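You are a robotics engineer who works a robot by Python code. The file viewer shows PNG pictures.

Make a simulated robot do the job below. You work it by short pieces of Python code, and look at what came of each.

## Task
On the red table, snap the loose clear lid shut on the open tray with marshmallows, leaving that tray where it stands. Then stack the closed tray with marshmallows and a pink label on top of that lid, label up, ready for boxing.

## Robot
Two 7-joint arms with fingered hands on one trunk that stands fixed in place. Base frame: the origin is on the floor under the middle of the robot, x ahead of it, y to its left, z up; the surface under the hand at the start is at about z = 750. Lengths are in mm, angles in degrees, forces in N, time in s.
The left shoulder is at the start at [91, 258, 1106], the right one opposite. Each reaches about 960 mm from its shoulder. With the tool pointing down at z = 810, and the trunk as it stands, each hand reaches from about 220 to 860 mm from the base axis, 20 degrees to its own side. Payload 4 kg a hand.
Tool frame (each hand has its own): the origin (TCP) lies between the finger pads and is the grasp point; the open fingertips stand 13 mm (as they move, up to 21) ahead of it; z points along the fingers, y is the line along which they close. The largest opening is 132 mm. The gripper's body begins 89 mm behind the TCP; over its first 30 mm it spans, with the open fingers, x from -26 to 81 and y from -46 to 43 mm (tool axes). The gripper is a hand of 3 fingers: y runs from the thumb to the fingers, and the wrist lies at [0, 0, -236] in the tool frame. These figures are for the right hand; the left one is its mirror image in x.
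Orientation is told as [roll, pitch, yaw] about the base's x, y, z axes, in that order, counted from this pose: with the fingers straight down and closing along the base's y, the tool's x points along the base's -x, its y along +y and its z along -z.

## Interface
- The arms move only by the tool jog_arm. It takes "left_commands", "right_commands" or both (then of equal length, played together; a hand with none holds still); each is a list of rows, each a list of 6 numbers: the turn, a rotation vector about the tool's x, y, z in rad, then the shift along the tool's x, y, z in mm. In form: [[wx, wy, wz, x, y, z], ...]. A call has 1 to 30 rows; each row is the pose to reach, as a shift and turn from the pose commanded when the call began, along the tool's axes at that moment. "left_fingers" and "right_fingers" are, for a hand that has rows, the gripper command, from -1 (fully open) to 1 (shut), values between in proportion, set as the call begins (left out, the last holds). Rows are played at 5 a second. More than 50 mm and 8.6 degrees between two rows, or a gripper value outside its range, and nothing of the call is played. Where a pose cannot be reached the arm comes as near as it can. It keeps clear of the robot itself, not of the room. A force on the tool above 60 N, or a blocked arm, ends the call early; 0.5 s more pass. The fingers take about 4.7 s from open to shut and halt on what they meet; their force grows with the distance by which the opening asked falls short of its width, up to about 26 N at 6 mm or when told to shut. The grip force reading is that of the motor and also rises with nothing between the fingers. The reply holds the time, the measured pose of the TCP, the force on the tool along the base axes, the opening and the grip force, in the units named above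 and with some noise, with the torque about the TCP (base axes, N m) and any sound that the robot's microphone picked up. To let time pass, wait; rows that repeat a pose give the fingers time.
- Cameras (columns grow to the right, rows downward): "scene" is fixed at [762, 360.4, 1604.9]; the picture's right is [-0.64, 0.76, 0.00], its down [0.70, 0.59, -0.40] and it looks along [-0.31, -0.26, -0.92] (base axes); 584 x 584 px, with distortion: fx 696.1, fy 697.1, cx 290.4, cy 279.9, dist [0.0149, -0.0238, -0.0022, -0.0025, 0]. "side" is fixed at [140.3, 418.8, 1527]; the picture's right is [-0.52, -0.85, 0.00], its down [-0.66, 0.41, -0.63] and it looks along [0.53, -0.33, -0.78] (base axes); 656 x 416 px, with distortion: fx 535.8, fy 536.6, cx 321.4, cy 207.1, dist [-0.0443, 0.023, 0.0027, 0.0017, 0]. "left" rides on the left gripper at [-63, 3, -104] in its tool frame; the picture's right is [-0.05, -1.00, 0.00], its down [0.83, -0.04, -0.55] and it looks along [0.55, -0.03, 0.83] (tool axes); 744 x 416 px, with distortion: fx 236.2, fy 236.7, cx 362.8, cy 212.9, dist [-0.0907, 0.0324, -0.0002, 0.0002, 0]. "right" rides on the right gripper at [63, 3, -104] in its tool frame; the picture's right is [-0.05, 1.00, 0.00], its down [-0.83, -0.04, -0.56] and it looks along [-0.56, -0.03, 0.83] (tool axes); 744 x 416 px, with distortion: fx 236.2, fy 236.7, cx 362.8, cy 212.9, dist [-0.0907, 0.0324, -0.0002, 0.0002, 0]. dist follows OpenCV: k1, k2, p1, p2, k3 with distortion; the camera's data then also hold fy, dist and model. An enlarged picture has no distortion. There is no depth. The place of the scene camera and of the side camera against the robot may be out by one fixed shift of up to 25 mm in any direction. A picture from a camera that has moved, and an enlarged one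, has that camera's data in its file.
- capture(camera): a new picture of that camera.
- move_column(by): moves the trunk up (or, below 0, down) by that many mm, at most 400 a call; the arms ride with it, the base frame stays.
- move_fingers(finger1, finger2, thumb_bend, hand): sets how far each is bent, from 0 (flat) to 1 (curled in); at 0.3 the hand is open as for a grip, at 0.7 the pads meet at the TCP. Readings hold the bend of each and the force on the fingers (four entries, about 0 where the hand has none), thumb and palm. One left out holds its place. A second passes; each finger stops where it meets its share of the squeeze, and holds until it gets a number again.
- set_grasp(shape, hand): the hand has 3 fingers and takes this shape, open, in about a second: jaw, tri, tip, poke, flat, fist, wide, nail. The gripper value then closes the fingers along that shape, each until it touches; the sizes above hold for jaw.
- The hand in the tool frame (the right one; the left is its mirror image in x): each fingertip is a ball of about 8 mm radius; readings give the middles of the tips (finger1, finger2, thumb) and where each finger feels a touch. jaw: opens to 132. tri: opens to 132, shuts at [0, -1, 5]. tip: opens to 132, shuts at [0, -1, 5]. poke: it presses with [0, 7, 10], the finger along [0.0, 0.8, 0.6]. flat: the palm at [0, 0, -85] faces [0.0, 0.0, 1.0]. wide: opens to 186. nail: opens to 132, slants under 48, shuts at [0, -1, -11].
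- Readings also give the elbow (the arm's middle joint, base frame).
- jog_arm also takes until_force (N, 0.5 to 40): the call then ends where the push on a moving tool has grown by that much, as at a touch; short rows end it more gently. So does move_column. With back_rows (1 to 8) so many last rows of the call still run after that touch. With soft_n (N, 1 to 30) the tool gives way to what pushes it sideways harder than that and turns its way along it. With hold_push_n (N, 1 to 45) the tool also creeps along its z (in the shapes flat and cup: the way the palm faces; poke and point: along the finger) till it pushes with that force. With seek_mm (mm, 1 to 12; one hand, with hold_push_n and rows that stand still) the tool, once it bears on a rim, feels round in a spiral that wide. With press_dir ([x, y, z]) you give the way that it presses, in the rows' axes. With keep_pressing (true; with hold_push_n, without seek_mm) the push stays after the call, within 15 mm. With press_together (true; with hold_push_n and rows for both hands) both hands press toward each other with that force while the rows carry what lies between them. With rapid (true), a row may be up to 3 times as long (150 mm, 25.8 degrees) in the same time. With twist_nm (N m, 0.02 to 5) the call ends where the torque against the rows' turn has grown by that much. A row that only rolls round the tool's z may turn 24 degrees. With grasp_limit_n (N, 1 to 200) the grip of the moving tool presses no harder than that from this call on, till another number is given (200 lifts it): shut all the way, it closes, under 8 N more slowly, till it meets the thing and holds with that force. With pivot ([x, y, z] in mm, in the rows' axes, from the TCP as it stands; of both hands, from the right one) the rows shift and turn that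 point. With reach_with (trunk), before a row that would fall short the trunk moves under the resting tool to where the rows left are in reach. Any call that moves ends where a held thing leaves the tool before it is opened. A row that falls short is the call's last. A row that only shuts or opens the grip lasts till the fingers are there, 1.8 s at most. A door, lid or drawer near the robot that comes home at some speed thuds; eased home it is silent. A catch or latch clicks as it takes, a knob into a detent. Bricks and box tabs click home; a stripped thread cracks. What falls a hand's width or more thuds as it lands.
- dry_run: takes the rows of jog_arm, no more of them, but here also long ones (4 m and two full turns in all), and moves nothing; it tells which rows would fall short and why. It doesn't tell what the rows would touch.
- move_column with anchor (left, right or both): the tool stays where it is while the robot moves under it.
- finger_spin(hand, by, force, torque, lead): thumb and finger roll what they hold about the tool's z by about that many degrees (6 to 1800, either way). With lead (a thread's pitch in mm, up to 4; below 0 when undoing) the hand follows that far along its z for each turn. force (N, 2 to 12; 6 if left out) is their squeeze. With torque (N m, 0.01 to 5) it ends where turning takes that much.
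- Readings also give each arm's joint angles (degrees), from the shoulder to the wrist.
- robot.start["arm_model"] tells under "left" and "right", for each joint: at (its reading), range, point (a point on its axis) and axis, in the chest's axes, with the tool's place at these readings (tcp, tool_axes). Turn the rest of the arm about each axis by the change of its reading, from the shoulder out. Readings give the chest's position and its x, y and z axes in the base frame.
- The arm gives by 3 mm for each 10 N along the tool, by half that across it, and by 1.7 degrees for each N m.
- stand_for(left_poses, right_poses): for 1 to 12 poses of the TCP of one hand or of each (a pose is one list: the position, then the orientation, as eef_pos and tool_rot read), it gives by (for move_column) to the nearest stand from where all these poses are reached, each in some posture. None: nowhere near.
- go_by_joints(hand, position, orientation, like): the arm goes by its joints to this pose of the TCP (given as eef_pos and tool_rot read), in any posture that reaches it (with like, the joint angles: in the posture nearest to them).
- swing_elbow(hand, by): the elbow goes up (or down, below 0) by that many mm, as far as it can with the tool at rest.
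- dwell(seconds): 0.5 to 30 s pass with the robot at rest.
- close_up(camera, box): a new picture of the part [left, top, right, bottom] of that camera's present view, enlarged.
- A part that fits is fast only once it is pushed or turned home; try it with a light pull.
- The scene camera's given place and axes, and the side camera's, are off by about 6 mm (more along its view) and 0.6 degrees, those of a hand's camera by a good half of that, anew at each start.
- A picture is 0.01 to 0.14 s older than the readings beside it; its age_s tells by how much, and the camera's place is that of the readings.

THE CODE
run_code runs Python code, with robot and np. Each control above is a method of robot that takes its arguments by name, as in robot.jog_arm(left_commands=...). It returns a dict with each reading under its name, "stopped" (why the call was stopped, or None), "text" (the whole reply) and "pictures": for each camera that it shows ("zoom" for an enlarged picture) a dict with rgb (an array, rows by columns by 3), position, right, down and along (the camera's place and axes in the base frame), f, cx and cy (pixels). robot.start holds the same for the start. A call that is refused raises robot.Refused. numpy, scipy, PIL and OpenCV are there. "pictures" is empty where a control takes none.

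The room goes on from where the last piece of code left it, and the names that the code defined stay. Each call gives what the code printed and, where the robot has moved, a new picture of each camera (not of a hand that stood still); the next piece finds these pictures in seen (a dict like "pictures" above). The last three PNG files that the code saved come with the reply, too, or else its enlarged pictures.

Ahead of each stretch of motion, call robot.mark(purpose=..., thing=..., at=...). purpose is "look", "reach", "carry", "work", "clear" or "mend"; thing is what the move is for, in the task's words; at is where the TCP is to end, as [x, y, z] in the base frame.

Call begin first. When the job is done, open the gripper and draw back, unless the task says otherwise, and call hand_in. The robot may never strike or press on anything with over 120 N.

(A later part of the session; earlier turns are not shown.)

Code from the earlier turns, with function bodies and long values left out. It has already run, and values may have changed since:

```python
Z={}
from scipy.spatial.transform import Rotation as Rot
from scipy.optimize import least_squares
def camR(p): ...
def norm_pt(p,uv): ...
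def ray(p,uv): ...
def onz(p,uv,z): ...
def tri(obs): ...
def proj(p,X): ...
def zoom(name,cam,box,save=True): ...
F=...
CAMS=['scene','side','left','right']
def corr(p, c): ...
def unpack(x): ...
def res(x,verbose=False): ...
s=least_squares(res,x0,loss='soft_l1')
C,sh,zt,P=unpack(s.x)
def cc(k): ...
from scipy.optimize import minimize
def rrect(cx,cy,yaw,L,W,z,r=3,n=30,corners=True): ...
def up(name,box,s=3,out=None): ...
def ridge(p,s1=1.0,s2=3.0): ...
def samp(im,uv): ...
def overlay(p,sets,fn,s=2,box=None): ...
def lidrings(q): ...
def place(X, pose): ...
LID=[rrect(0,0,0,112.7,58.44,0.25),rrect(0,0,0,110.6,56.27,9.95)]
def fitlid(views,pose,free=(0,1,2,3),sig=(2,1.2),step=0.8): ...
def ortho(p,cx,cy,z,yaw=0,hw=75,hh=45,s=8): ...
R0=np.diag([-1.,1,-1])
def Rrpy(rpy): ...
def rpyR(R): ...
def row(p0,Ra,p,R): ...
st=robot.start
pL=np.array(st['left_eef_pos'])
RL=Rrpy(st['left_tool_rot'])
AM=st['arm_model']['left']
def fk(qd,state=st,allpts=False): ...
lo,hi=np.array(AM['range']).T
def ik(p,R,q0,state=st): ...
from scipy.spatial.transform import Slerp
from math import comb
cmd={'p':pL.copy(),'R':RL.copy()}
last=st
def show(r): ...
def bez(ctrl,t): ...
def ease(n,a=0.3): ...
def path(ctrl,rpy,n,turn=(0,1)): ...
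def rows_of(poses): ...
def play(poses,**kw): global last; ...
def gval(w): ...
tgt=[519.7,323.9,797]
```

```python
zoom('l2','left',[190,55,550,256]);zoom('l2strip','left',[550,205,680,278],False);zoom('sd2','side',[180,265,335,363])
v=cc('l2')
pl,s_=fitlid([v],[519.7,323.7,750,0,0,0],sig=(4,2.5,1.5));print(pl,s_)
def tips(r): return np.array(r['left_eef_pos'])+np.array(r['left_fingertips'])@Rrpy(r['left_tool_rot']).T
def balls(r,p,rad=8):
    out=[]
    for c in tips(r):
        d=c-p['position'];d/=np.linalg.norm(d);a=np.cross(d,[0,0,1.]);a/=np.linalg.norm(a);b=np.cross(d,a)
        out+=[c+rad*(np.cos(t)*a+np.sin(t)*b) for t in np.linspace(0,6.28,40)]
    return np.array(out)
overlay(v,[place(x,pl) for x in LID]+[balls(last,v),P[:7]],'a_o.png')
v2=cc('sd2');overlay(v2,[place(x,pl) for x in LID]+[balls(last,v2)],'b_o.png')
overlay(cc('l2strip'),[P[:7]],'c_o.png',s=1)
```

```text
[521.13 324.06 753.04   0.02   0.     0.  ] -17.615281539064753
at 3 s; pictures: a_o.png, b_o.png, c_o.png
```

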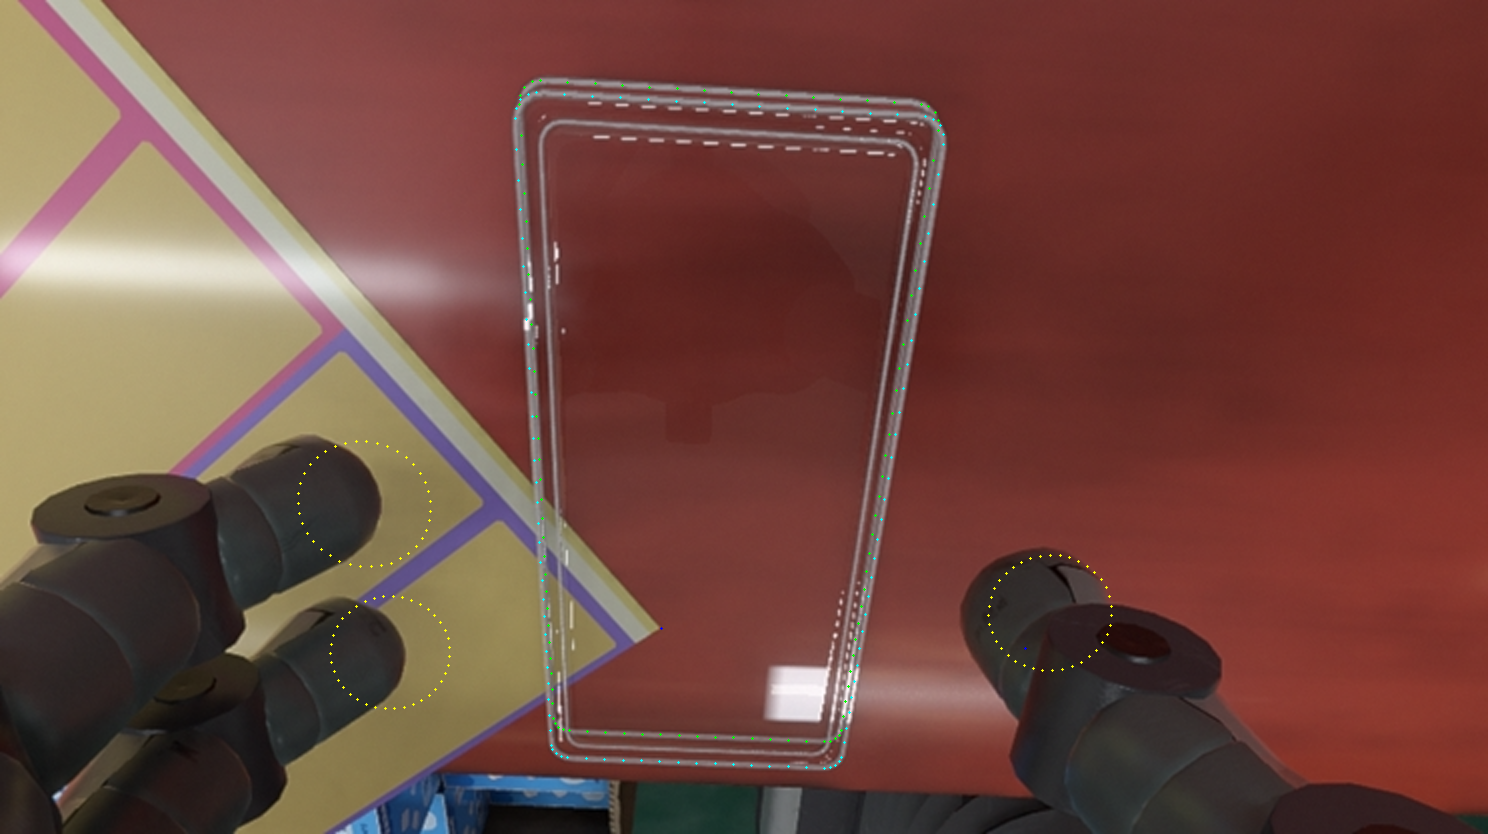

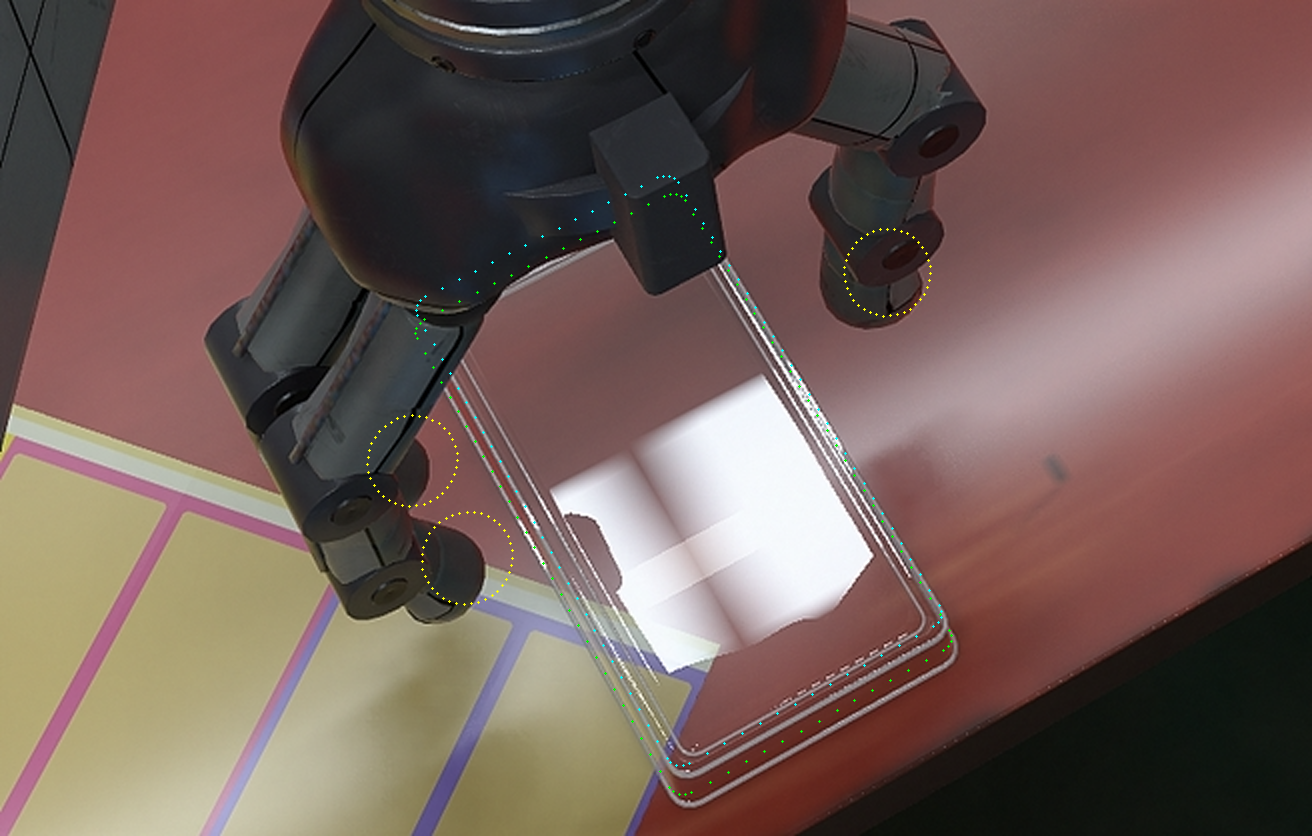

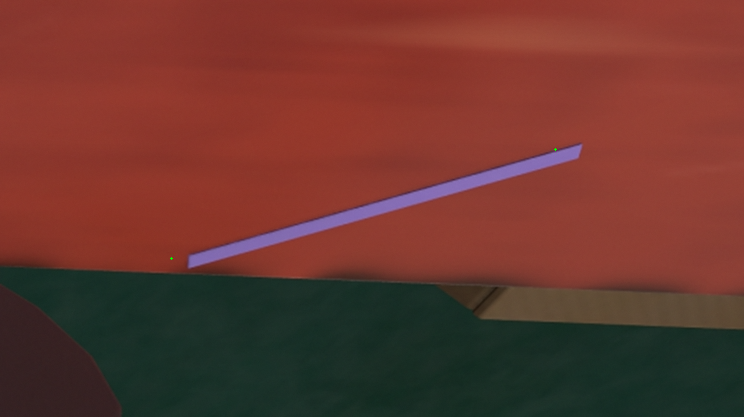

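```python
zoom('r2','right',[160,90,570,320]);zoom('sd_r','side',[385,40,520,135]);zoom('sc_r','scene',[80,70,190,180])
def balls2(T,p,rad=8):
    out=[]
    for c in T:
        d=c-p['position'];d/=np.linalg.norm(d);a=np.cross(d,[0,0,1.]);a/=np.linalg.norm(a);b=np.cross(d,a)
        out+=[c+rad*(np.cos(t)*a+np.sin(t)*b) for t in np.linspace(0,6.28,40)]
    return np.array(out)
TR=np.array(last['right_eef_pos'])+np.array(last['right_fingertips'])@Rrpy(last['right_tool_rot']).T
for k,n in zip(('r2','sd_r','sc_r'),'abc'): overlay(cc(k),[balls2(TR,cc(k))],n+'_o.png')
```

```text
at 3 s; pictures: a_o.png, b_o.png, c_o.png
```

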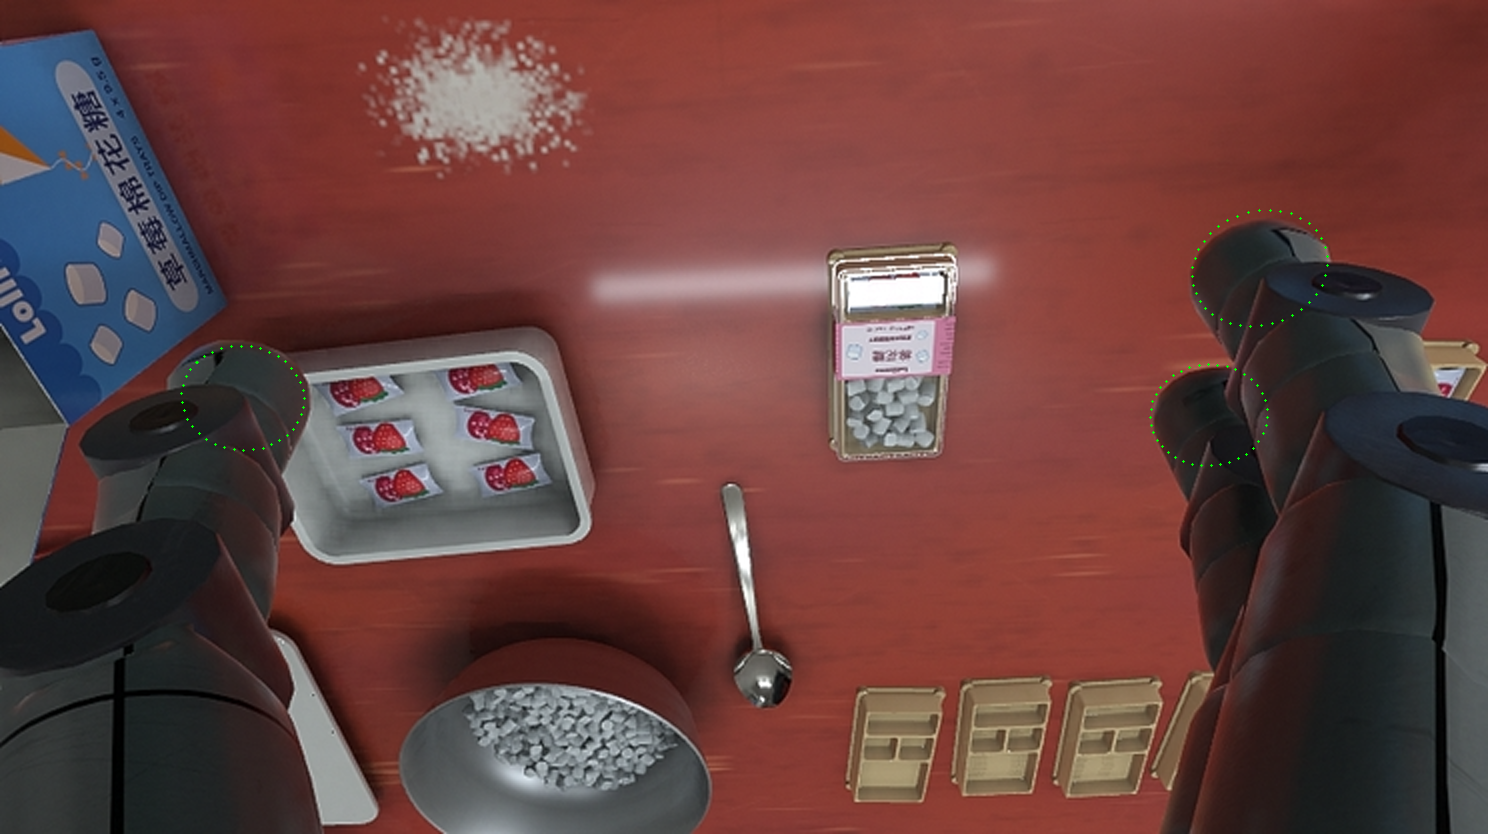

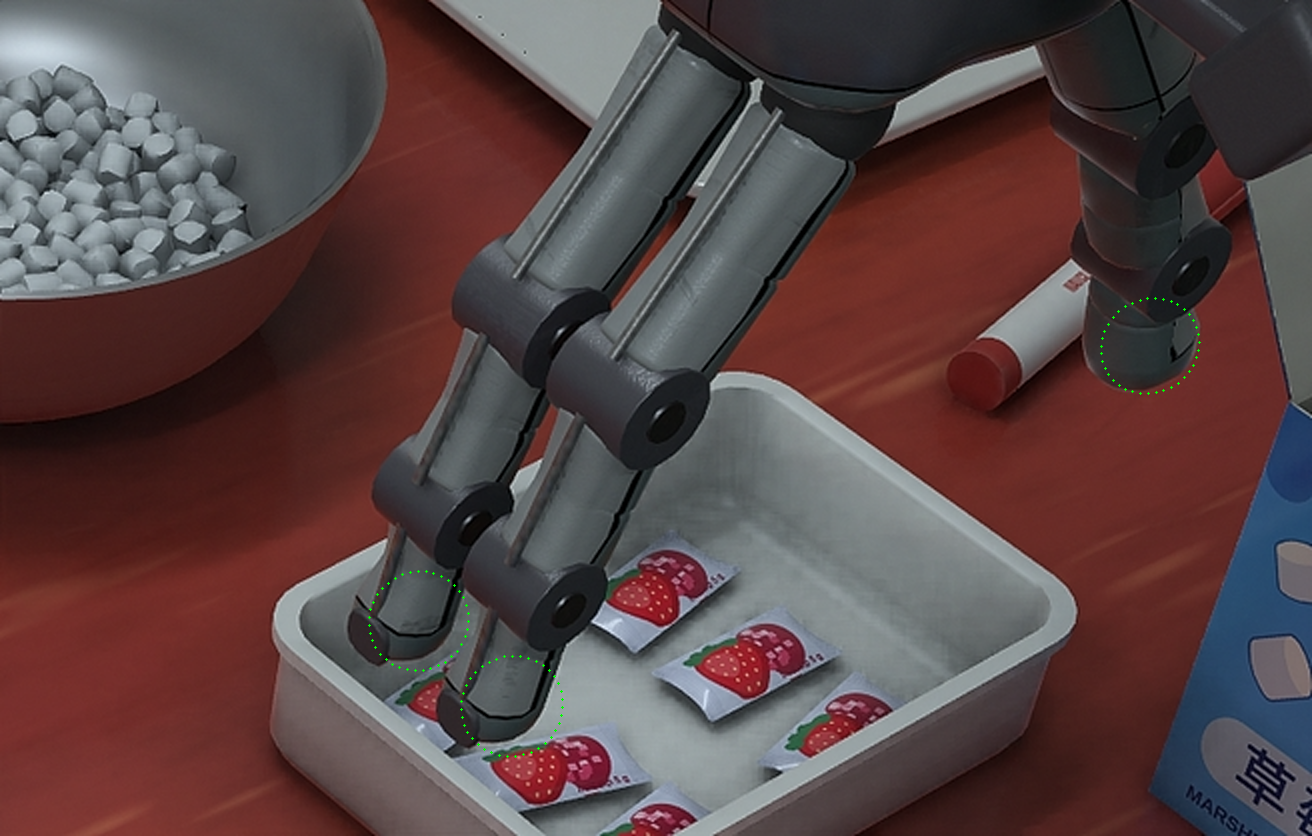

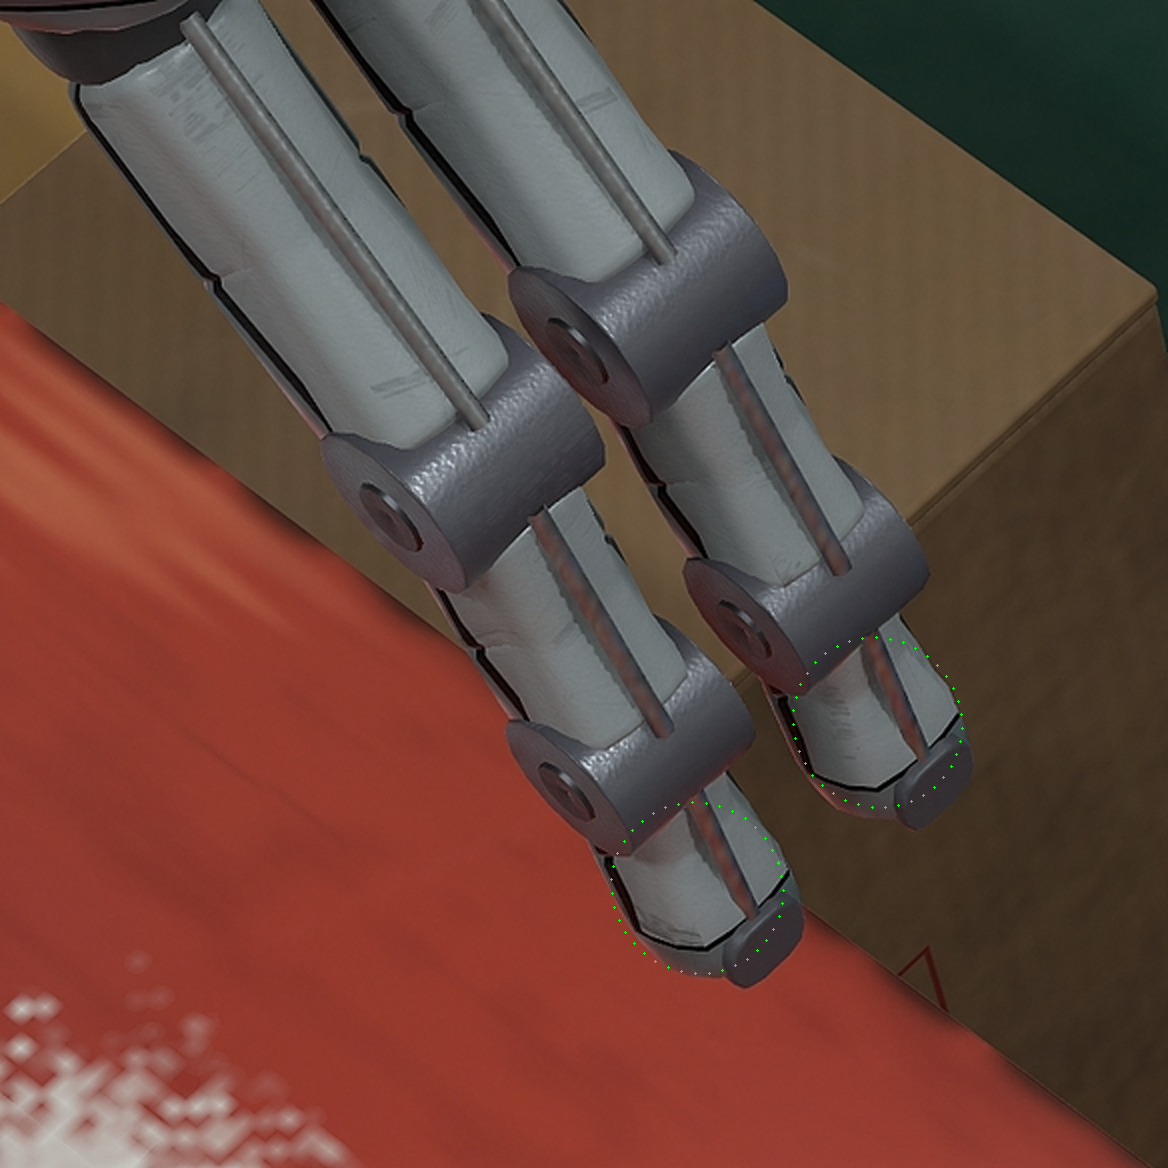

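```python
F['c1'][1]['l2']=(330.3,313.8)
F['ppr']=(0.3,{'l2':(173.3,163.8),'l_sheet':(556,192),'sc_sheet':(99.5,283),'sd_sheet':(417,97)})
F['sn'][1]['l2strip']=(189.5,262);F['sf'][1]['l2strip']=(581,151)
Tl=np.array([[-11.8,45,5.3],[11.8,45,5.3],[0,-47,4.8]])
TL=np.array(last['left_eef_pos'])+Tl@Rrpy(last['left_tool_rot']).T
KN=[('l2',TL[0],(157.3,248.8),2),('l2',TL[1],(172.3,326.8),2),('l2',TL[2],(515.3,306.3),2),
    ('sd2',TL[2],(435,139.5),2.5),('sd2',TL[1],(219.5,287),2.5),
    ('r2',TR[2],(119,200),3),('r2',TR[0],(630,139),3),('r2',TR[1],(605,208),3),
    ('sd_r',TR[2],(570,167),5),('sd_r',TR[0],(250,347),5),('sd_r',TR[1],(203,305),5),('sc_r',TR[0],(439,367),8),('sc_r',TR[1],(351,443),8)]
names=list(F)
def res(x,verbose=False):
    C,sh,zt,P=unpack(x);r=[];cache={}
    def cm(k):
        if k not in cache: cache[k]=corr(Z[k],C[Z[k]['cam']])
        return cache[k]
    for n,X in zip(names,P):
        dz,obs=F[n]
        if dz is not None:r.append((X[2]-zt-dz)/0.3)
        for k,uv in obs.items():
            e=proj(cm(k),X)[0]-uv
            if verbose:print(n,k,e,end=' | ')
            r+=list(e/(1.0 if not n.startswith('f') else 2.5)/(1.5 if Z[k]['cam'] in('left','right') else 1))
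        if verbose:print(X)
    for k,X,uv,sg in KN:
        e=proj(cm(k),X)[0]-uv;r+=list(e/sg)
        if verbose:print('tip',k,e)
    for c in CAMS:
        R=camR(robot.start['pictures'][c])
        if c in('scene','side'): r+=list(C[c][:3]/0.5)+list((C[c][3:]-R.T@sh)/np.array([5,5,8]))
        else: r+=list(C[c][:3]/0.35)+list(C[c][3:]/np.array([4,4,5]))
    r+=list(sh/15)+[(zt-750)/3]
    return np.array(r)
x0=np.concatenate([s.x[:28]]+[tri([(cc(k),uv) for k,uv in F[n][1].items()])[0] for n in names])
s=least_squares(res,x0,loss='soft_l1',f_scale=2);res(s.x,True)
Pold=P.copy();C,sh,zt,P=unpack(s.x);print(C,sh,zt,s.cost);print((P[:len(Pold)]-Pold)[[0,1,9]])
d=P[1]-Pold[1]
pl,s_=fitlid([cc(k) for k in('sc_lid','sd_lid','l_lid','l2')],[519.7+d[0],323.7+d[1],750+d[2],0,0,0],step=.4);print(pl,s_)
print(fitlid([cc('l2')],pl,step=.4))
```

```text
mark sc_lid [ 0.06 -0.22] | mark sd_lid [-0.23  0.07] | mark l_lid [1.29 0.24] | mark r_lid [0.98 0.78] | [487.82 256.63 750.24]
c1 sc_lid [0.01 0.18] | c1 sd_lid [-0.11  0.25] | c1 l_lid [ 1.35 -0.55] | c1 r_lid [-0.07 -0.25] | c1 l2 [-0.22  0.66] | [488.91 327.45 750.69]
sn l_strip [-0.13 -0.58] | sn sc_strip [ 0.02 -0.05] | sn sd_strip [-0.11  0.33] | sn r_strip [-0.35 -0.04] | sn l2strip [0.13 0.09] | [453.25 121.29 750.57]
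sf l_strip [-0.3   0.03] | sf sc_strip [0.01 0.18] | sf sd_strip [ 0.28 -0.06] | sf r_strip [-0.67  0.48] | sf l2strip [-0.43  0.04] | [477.62  76.86 750.71]
c2 l_sheet [-0.39  0.87] | c2 sc_sheet [-0.25 -0.  ] | c2 sd_sheet [-0.17  0.04] | [414.93 418.86 750.69]
pyr l_sheet [0.12 0.01] | pyr sc_sheet [ 0.05 -0.07] | pyr sd_sheet [-0.01 -0.29] | pyr r_sheet [0.75 0.11] | [596.88 422.41 750.62]
pyl l_sheet [-0.29  0.22] | pyl sc_sheet [-0.5  -0.04] | pyl sd_sheet [-0.38  0.52] | pyl r_sheet [-0.37 -0.17] | [530.32 504.62 750.78]
lab1 sc_closed [-0.83 -0.38] | lab1 sd_closed [-0.19  0.65] | lab1 r_closed [ 1.45 -0.19] | [657.01 -20.4  770.54]
lab2 sc_closed [-0.21 -0.03] | lab2 sd_closed [0.01 0.05] | lab2 r_closed [ 0.48 -0.36] | [689.28 -19.26 771.1 ]
cubeA sc_closed [0.25 0.39] | cubeA sd_closed [ 0.19 -0.79] | cubeA r_closed [-0.24 -1.39] | [673.07 -10.76 771.44]
cubeB sc_closed [ 0.3  -0.19] | cubeB sd_closed [-0.17 -0.25] | cubeB r_closed [-0.77  0.61] | cubeB l_closed [-0.25 -0.11] | [665.31  22.62 771.39]
cubeC sc_closed [ 0.24 -0.14] | cubeC sd_closed [-0.44 -0.2 ] | cubeC r_closed [-0.98 -0.13] | [677.24  23.79 771.32]
foot sc_closed [0.13 0.97] | foot sd_closed [-0.35  2.76] | foot r_closed [-0.59 -0.08] | foot l_closed [3.57 1.11] | [629.27  36.31 752.7 ]
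ft1 r_far [-0.2   1.56] | ft1 sd_far [0.16 0.77] | [954.19   4.13 754.39]
ft2 r_far [-0.04  0.36] | ft2 sd_far [0.04 0.18] | [955.92  60.07 754.79]
ft3 r_far [ 0.04 -0.48] | ft3 sd_far [-0.06 -0.22] | [950.09 210.12 755.25]
ppr l2 [-1.2   0.06] | ppr l_sheet [-0.52 -0.11] | ppr sc_sheet [0.92 0.26] | ppr sd_sheet [ 2.66 -1.64] | [540.98 377.58 750.56]
tip l2 [ 0.57 -1.56]
tip l2 [1.16 0.48]
tip l2 [-0.26  0.34]
tip sd2 [-1.48  1.4 ]
tip sd2 [0.97 0.09]
tip r2 [0.42 0.72]
tip r2 [ 1.9  -2.18]
tip r2 [0.97 2.47]
tip sd_r [ 2.94 -0.65]
tip sd_r [0.09 0.34]
tip sd_r [-0.09 -0.23]
tip sc_r [ 0.19 -4.33]
tip sc_r [-2.94  3.6 ]
{'scene': array([ -0.05,  -0.52,   0.41,  17.89,   6.81, -14.71]), 'side': array([  0.08,  -0.4 ,   0.1 , -10.23,  10.67,  -8.8 ]), 'left': array([0.53, 0.32, 0.16, 4.84, 1.83, 4.93]), 'right': array([-0.09, -0.39, -0.18,  1.38, -0.9 ,  4.23])} [-5.3  17.33  3.08] 750.3934648560286 20.829129410474657
[[ 0.49 -3.91  0.59]
 [ 0.43 -4.64  0.43]
 [-1.13 -1.23  1.51]]
[519.09 318.89 748.2    0.07   0.     0.  ] -48.6859233183489
(array([519.02, 319.63, 748.82,   0.08,   0.  ,   0.  ]), np.float64(-17.65566836721693))
at 3 s; pictures: none, as the robot has not moved
```

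```python
ks=['sc_lid','sd_lid','l_lid','r_lid','l2'];cams={k:cc(k) for k in ks}
q=np.array([519.8,319.1,0,111.7,57.9,750.7,760.3,109.7,55.8])
R_={k:ridge(Z[k],1.2,3.6) for k in ks}
f=lambda q:-sum(samp(R_[k],proj(cams[k],np.vstack(lidrings(q)))).mean() for k in ks)
o=minimize(f,q,method='Nelder-Mead',options=dict(initial_simplex=np.vstack([q,q+np.eye(9)*0.4]),maxiter=3000,xatol=0.01,fatol=1e-3));q=o.x;print(q,o.fun)
LID=[rrect(0,0,0,q[3],q[4],0.25),rrect(0,0,0,q[7],q[8],0.25+q[6]-q[5])]
pl,s_=fitlid([cc('l2')],[q[0],q[1],q[5]-.25,0,0,0],step=.4);print(pl,s_)
assert abs(pl[0]-519.8)<1.5 and abs(pl[1]-319.4)<1
robot.mark(purpose='reach',thing='loose clear lid',at=[519.8,319.5,764])
r=play(path([[519.8,319.5,790],[519.8,319.5,780],[519.8,319.5,763.8]],[0,0,0],8),until_force=2.5)
```

```text
[519.74 319.24   0.08 111.57  57.97 750.74 760.3  109.46  55.66] -82.80151613851206
[519.62 319.67 750.33   0.05   0.     0.  ] -18.10844965876039
t 5.3 stopped: None
   left_eef_pos: [520.4, 321.1, 765.1]
   left_tool_rot: [0.1, -0.1, -0.1]
   left_force: [0.7, -0.4, -0.8]
   left_torque: [0.05, 0.01, 0.01]
   left_grip_width: 76.2
   left_grasp_force: 0.0
   left_shape: jaw
   left_bend: [0.47, 0.47, 0.47]
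   left_finger forces: [0.0, 0.0, 0.1, 0.1, 0.0, 0.1]
   left_fingertips: [[-11.3, 45.0, 5.5], [11.3, 44.8, 5.1], [-0.2, -47.0, 5.3]]
   left_joint angles: [72.6, 67.4, -67.1, 104.8, -103.4, 86.5, -54.6]
   left_elbow: [231.0, 561.4, 1034.2]
   left joints allow a turn about the tool's z of: [110.0, -230.0]
   chest position: [56.4, 0.7, 1115.4]
at 5 s; pictures: scene, left, side
```

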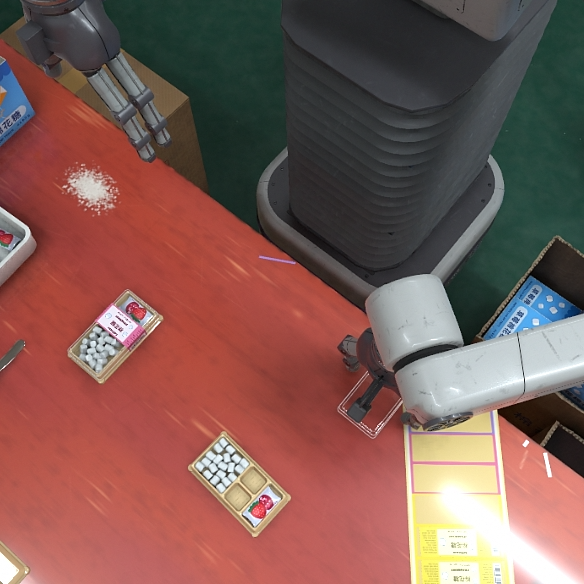

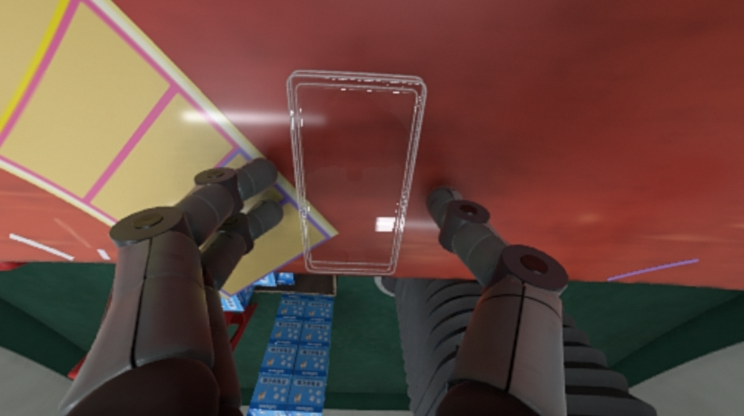

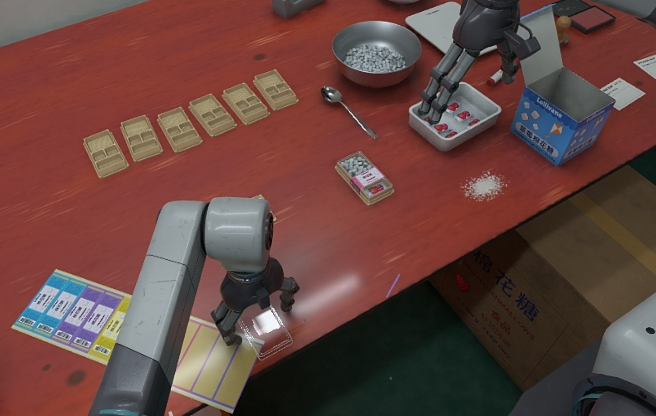

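```python
r_=robot.close_up(camera='left',box=[170,55,580,285]);print(r_['text']);print(r_.keys())
zoom('l3','left',[170,55,580,285]);zoom('sd3','side',[200,285,320,361])
v=cc('l3');print(Z['l3']['position']-Z['l2']['position'])
pl3,s_=fitlid([v],pl,step=.5,sig=(3,2,1.3));print(pl3,s_)
overlay(v,[place(x,pl3) for x in LID]+[balls(last,v)],'a_o.png')
v2=cc('sd3');overlay(v2,[balls(last,v2)],'b_o.png')
```

```text
1.70 times; it has an f, cx and cy of its own
dict_keys(['stopped', 'text', '1.70 times; it has an f, cx and cy of its own', 'pictures'])
[ -0.9  -5.2 -32.4]
[518.34 318.86 750.47   0.11   0.     0.  ] -16.16075275512674
at 5 s; pictures: sd3.png, a_o.png, b_o.png
```

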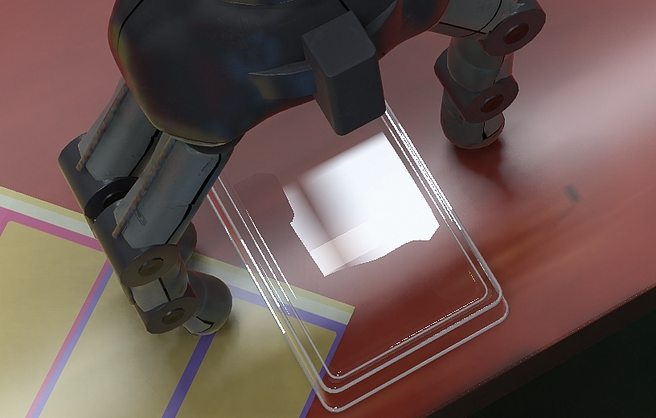

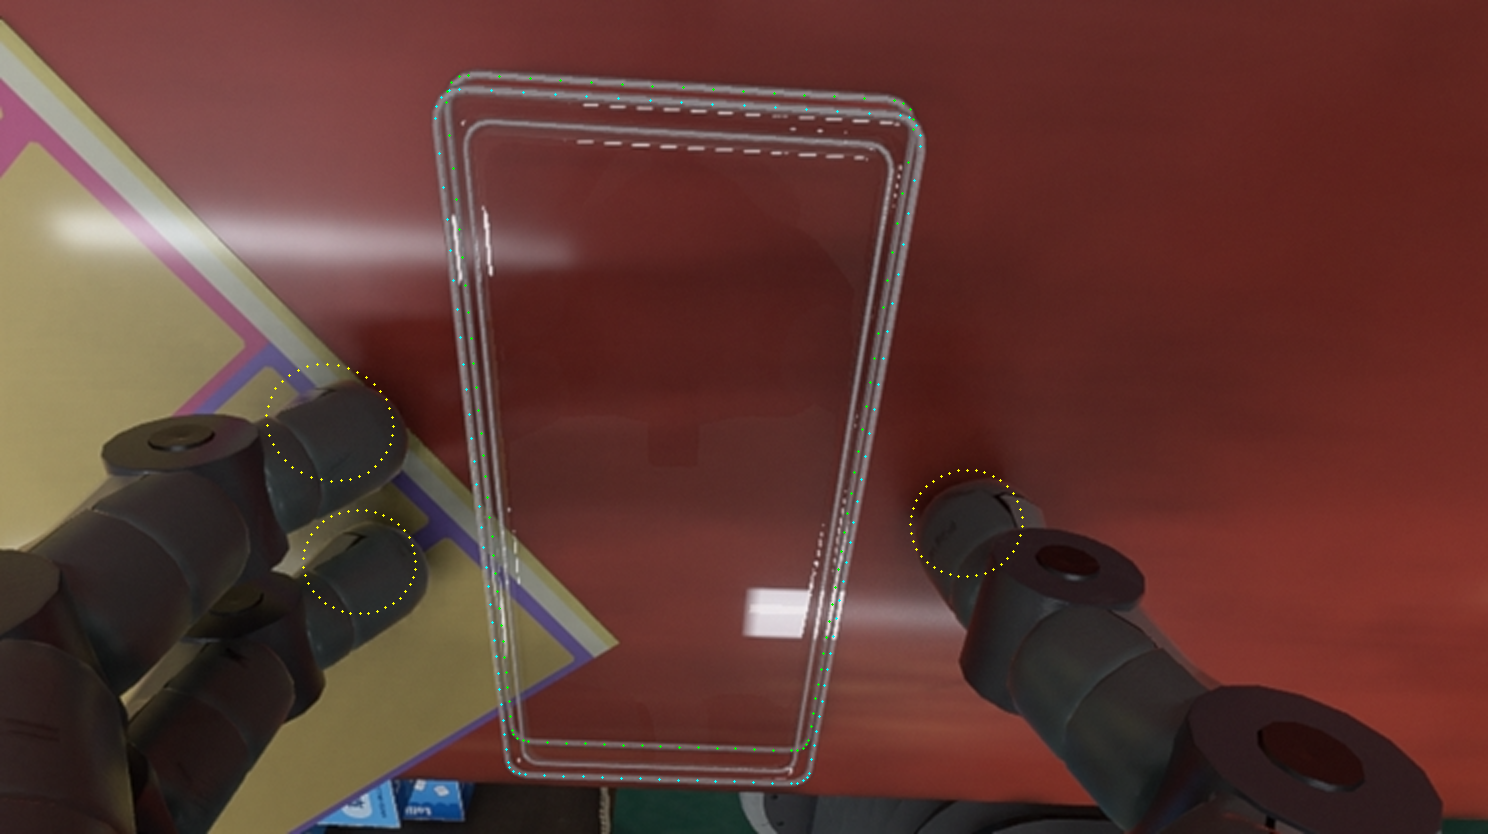

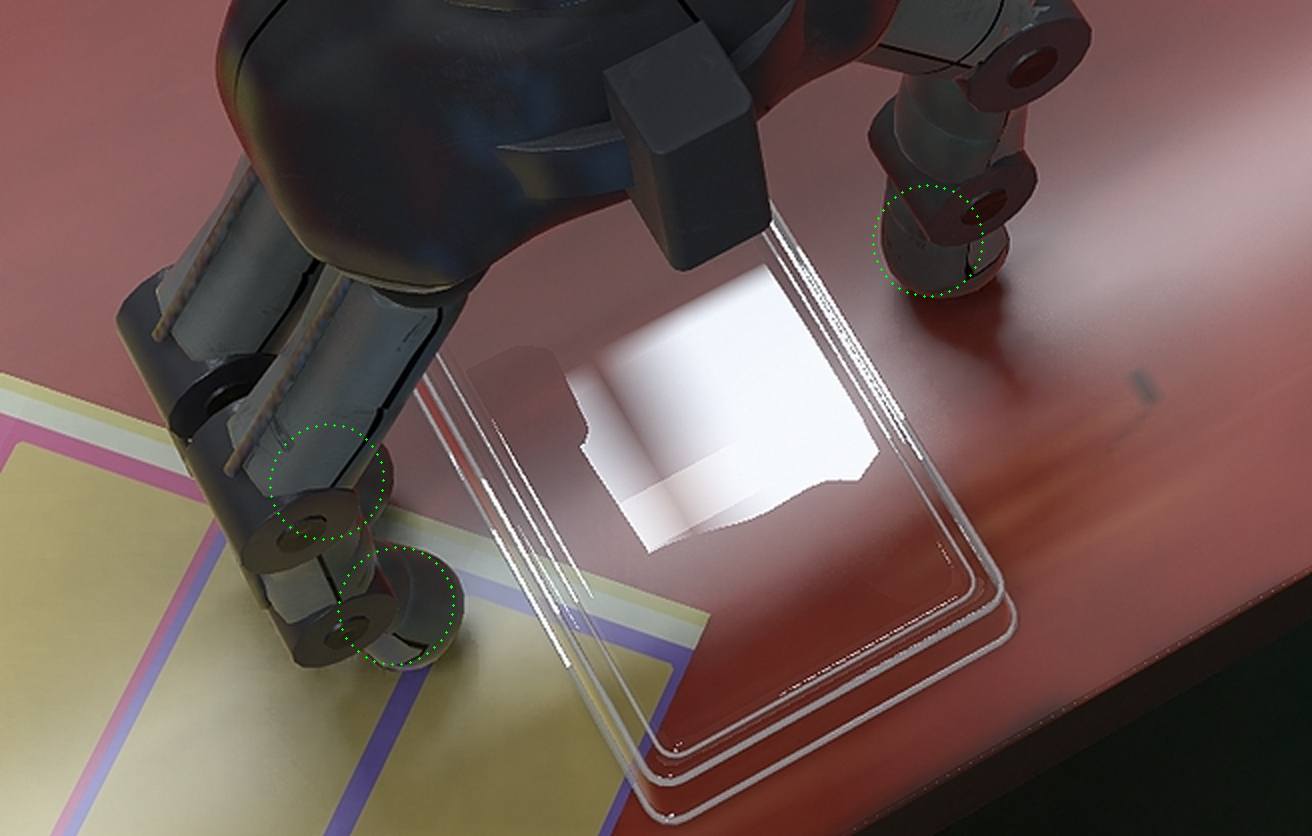

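```python
robot.mark(purpose='reach',thing='loose clear lid',at=[519.6,319.4,763.3])
r=play([(np.array([519.6,319.4,763.3]),cmd['R'])]*5,left_fingers=1.0,grasp_limit_n=12)
zoom('l4','left',[170,55,580,285],False)
v=cc('l4');pl4,s_=fitlid([v],pl3,free=range(6),step=.5,sig=(3,2,1.3));print(pl4,s_)
overlay(v,[place(x,pl4) for x in LID]+[balls(last,v)],'a_o.png')
zoom('sd4','side',[200,285,320,361]);
```

```text
t 7.8 stopped: None
   left_eef_pos: [519.4, 319.4, 766.1]
   left_tool_rot: [0.1, -0.1, -0.1]
   left_force: [1.0, 0.3, -0.5]
   left_mean force: [0.16, -0.04, -0.03]
   left_torque: [-0.01, 0.0, 0.02]
   left_grip_width: 52.4
   left_grasp_force: 11.9
   left_shape: jaw
   left_bend: [0.55, 0.55, 0.54]
   left_finger forces: [5.3, 5.4, 0.0, 0.0, 10.7, 0.1]
   left_fingertips: [[-12.8, 32.8, 5.2], [11.3, 32.7, 4.9], [0.5, -35.1, 4.4]]
   left_touch: [[-11.8, 27.9, 4.9], [12.4, 28.7, 5.3], [0.5, -28.8, 4.0]]
   left_joint angles: [72.6, 67.4, -67.0, 104.9, -103.4, 86.5, -54.5]
   left_elbow: [231.0, 561.4, 1034.2]
   left joints allow a turn about the tool's z of: [110.0, -230.0]
   chest position: [56.4, 0.7, 1115.4]
[518.43 317.65 751.42   0.13  -0.39  -0.18] -16.602044234635198
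at 8 s; pictures: scene, left, side, a_o.png, sd4.png
```

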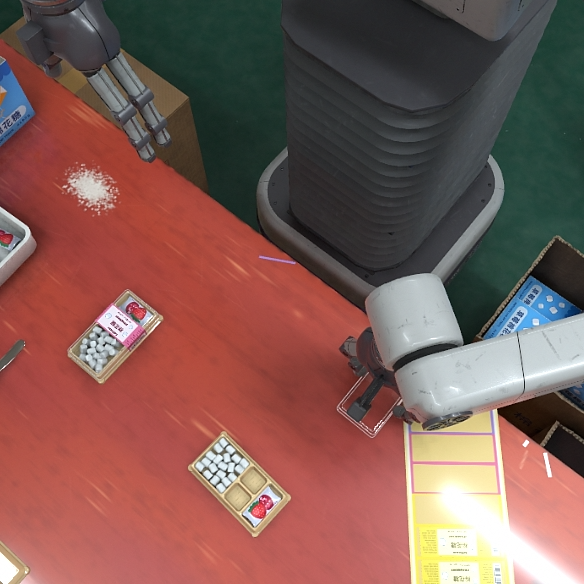

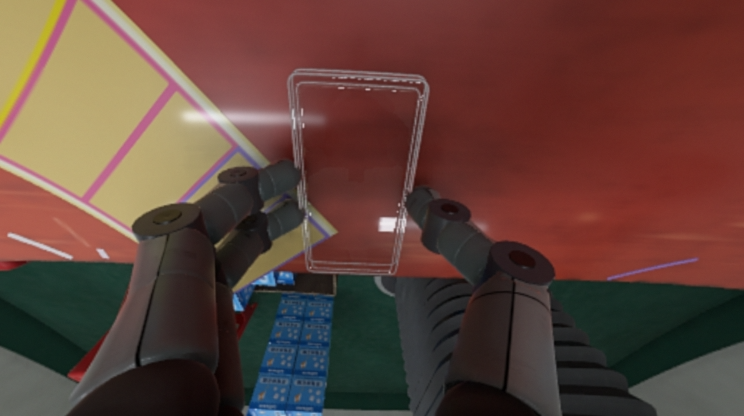

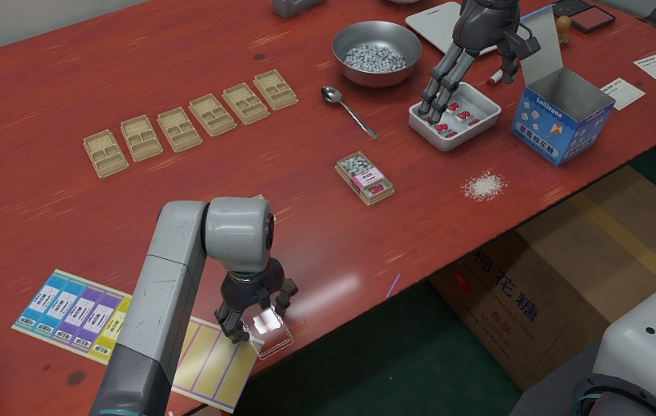

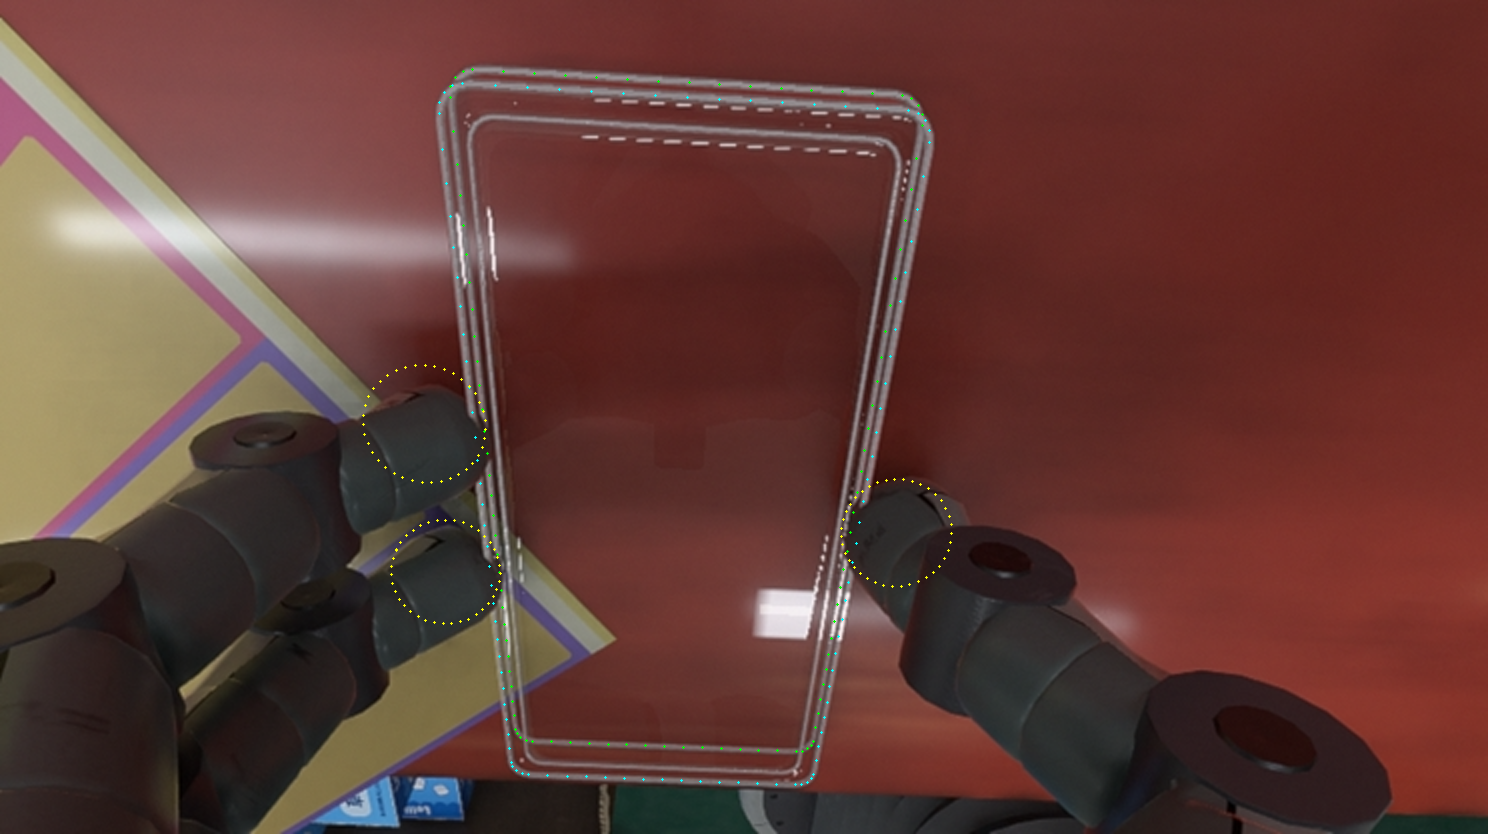

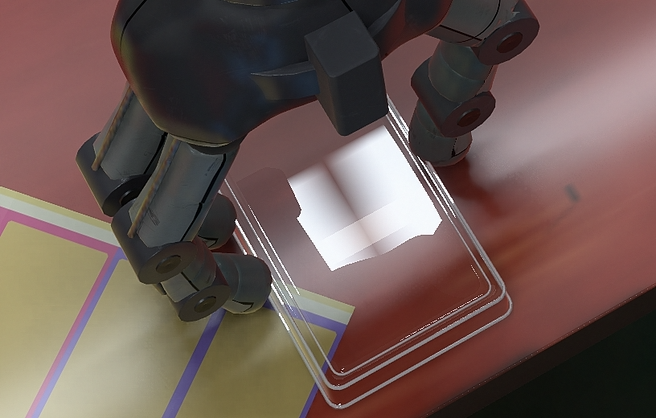

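```python
A,e1=tri([(cc('sc_open'),(207,43)),(cc('sd_open'),(497,181))]);B,e2=tri([(cc('sc_open'),(53,197)),(cc('sd_open'),(431,71))]);print(A,B,e1,e2)
zr=(A[2]+B[2])/2
cs=np.array([onz(cc('sc_open'),uv,zr) for uv in [(207,43),(519,347),(362,519),(53,197)]]);print(cs,cs.mean(0))
ot=cs.mean(0)+[0,-0.3,0]
# lid offset in tool axes
off=Rrpy(last['left_tool_rot']).T@(pl4[:3]-np.array(last['left_eef_pos']));print('off',off)
Rt=Rrpy([0,0,86.4]);hover=ot+[0,0,11]-Rt@off;print(hover)
poses=path([[519.6,319.4,835],[hover[0]-15,hover[1]+5,865],hover],[0,0,86.4],18,turn=(0.05,0.96))
print(robot.dry_run(left_commands=rows_of(poses))['text'])
robot.mark(purpose='carry',thing='loose clear lid',at=[float(hover[0]),float(hover[1]),float(hover[2]-19)])
r=play(poses)
```

```text
[690.77 204.46 768.7 ] [742.83 201.01 768.82] [0.41, 0.41] [0.13, 0.13]
[[690.82 204.88 768.76]
 [696.62 311.42 768.76]
 [750.21 308.11 768.76]
 [742.85 201.13 768.76]] [720.12 256.39 768.76]
off [ 0.99 -1.78 14.67]
[718.41 257.19 794.43]
every row is in reach
left fingertips at the last pose, as now bent (base frame): [[686.0, 271.0, 792.0], [684.0, 247.0, 792.0], [753.0, 255.0, 793.0]]
t 11.6 stopped: None
   left_eef_pos: [719.5, 257.3, 795.5]
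   left_tool_rot: [0.0, -0.1, 86.4]
   left_force: [0.6, -0.4, 0.3]
   left_torque: [-0.01, 0.0, 0.02]
   left_grip_width: 52.2
   left_grasp_force: 11.6
   left_shape: jaw
   left_bend: [0.55, 0.55, 0.54]
   left_finger forces: [5.4, 5.4, 0.0, 0.1, 10.8, 0.0]
   left_fingertips: [[-12.8, 32.8, 5.2], [11.3, 32.7, 4.9], [0.5, -35.1, 4.4]]
   left_touch: [[-11.8, 28.0, 4.9], [12.6, 28.2, 5.1], [-0.6, -29.1, 3.4]]
   left_joint angles: [84.5, 33.3, -62.7, 58.9, -112.6, 94.5, 17.0]
   left_elbow: [378.3, 420.6, 1017.5]
   left joints allow a turn about the tool's z of: [190.0, -160.0]
   chest position: [59.7, 1.1, 1115.4]
at 12 s; pictures: scene, left, side
```

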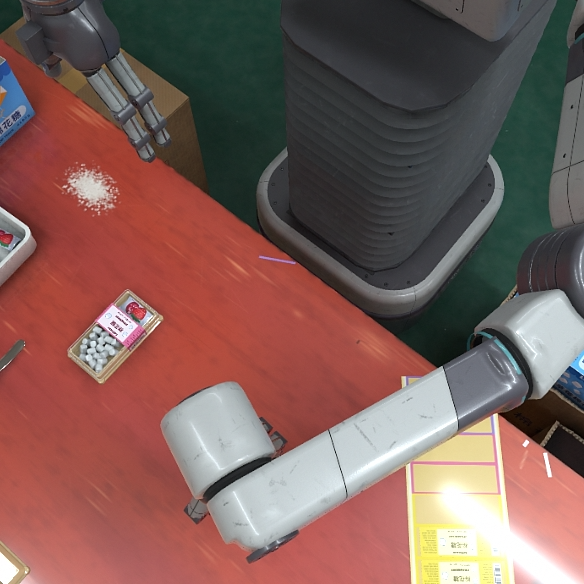

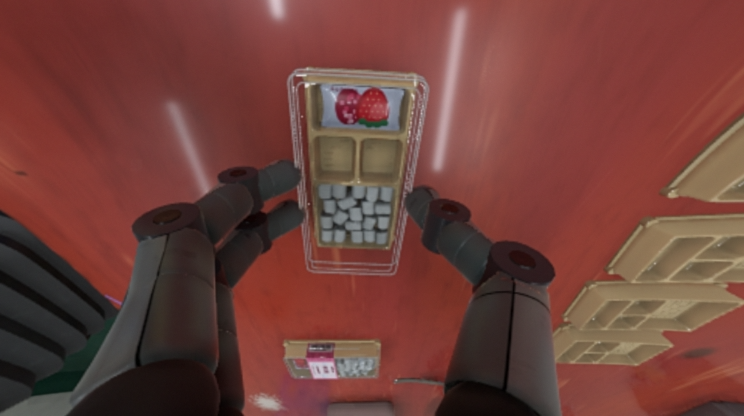

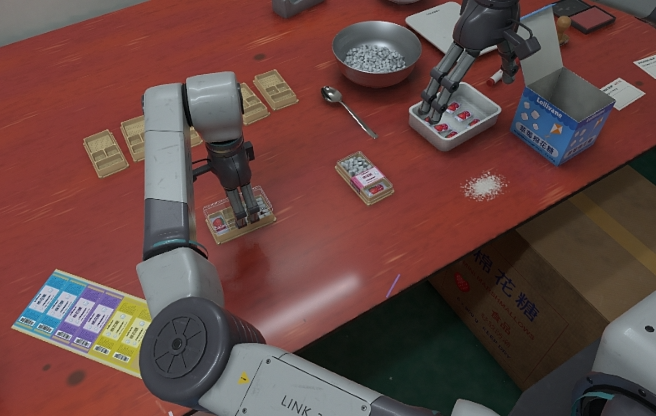

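```python
zoom('l5','left',[170,55,580,285],False);zoom('sd5','side',[185,176,295,246],False)
zoom('l5a','left',[275,55,445,150],False);zoom('l5b','left',[280,200,425,281],False)
v=cc('l5')
g=np.array(last['left_eef_pos'])+Rrpy(last['left_tool_rot'])@off
pl5,s_=fitlid([v],[*g,86.5,-.4,-.2],free=range(6),step=.5,sig=(3,2,1.3));print(pl5,s_)
v2=cc('sd5');pl5s,s_=fitlid([v2],pl5,free=(0,1,3),step=.4,sig=(2,1.2));print(pl5s,s_)
RIM=rrect(0,0,0,106.4,52.1,0,r=0.01,corners=False)
ptray=np.array([*ot,86.4,0,0])
overlay(v,[place(x,pl5) for x in LID]+[place(RIM,ptray)],'a_o.png',s=3,box=(180,20,510,405))
overlay(v2,[place(x,pl5s) for x in LID]+[place(RIM,ptray)],'b_o.png')
overlay(cc('l5a'),[place(RIM,ptray)],'c_o.png')
for k in('l5','l5a','l5b'):print(Z[k]['position'])
```

```text
[720.04 257.63 782.89  86.25  -0.68  -0.3 ] -16.045203852263587
[719.88 257.47 782.89  86.61  -0.68  -0.3 ] -14.387263958475145
[719.5 320.8 899.9]
[719.5 320.8 899.9]
[719.5 320.8 899.9]
at 12 s; pictures: a_o.png, b_o.png, c_o.png
```

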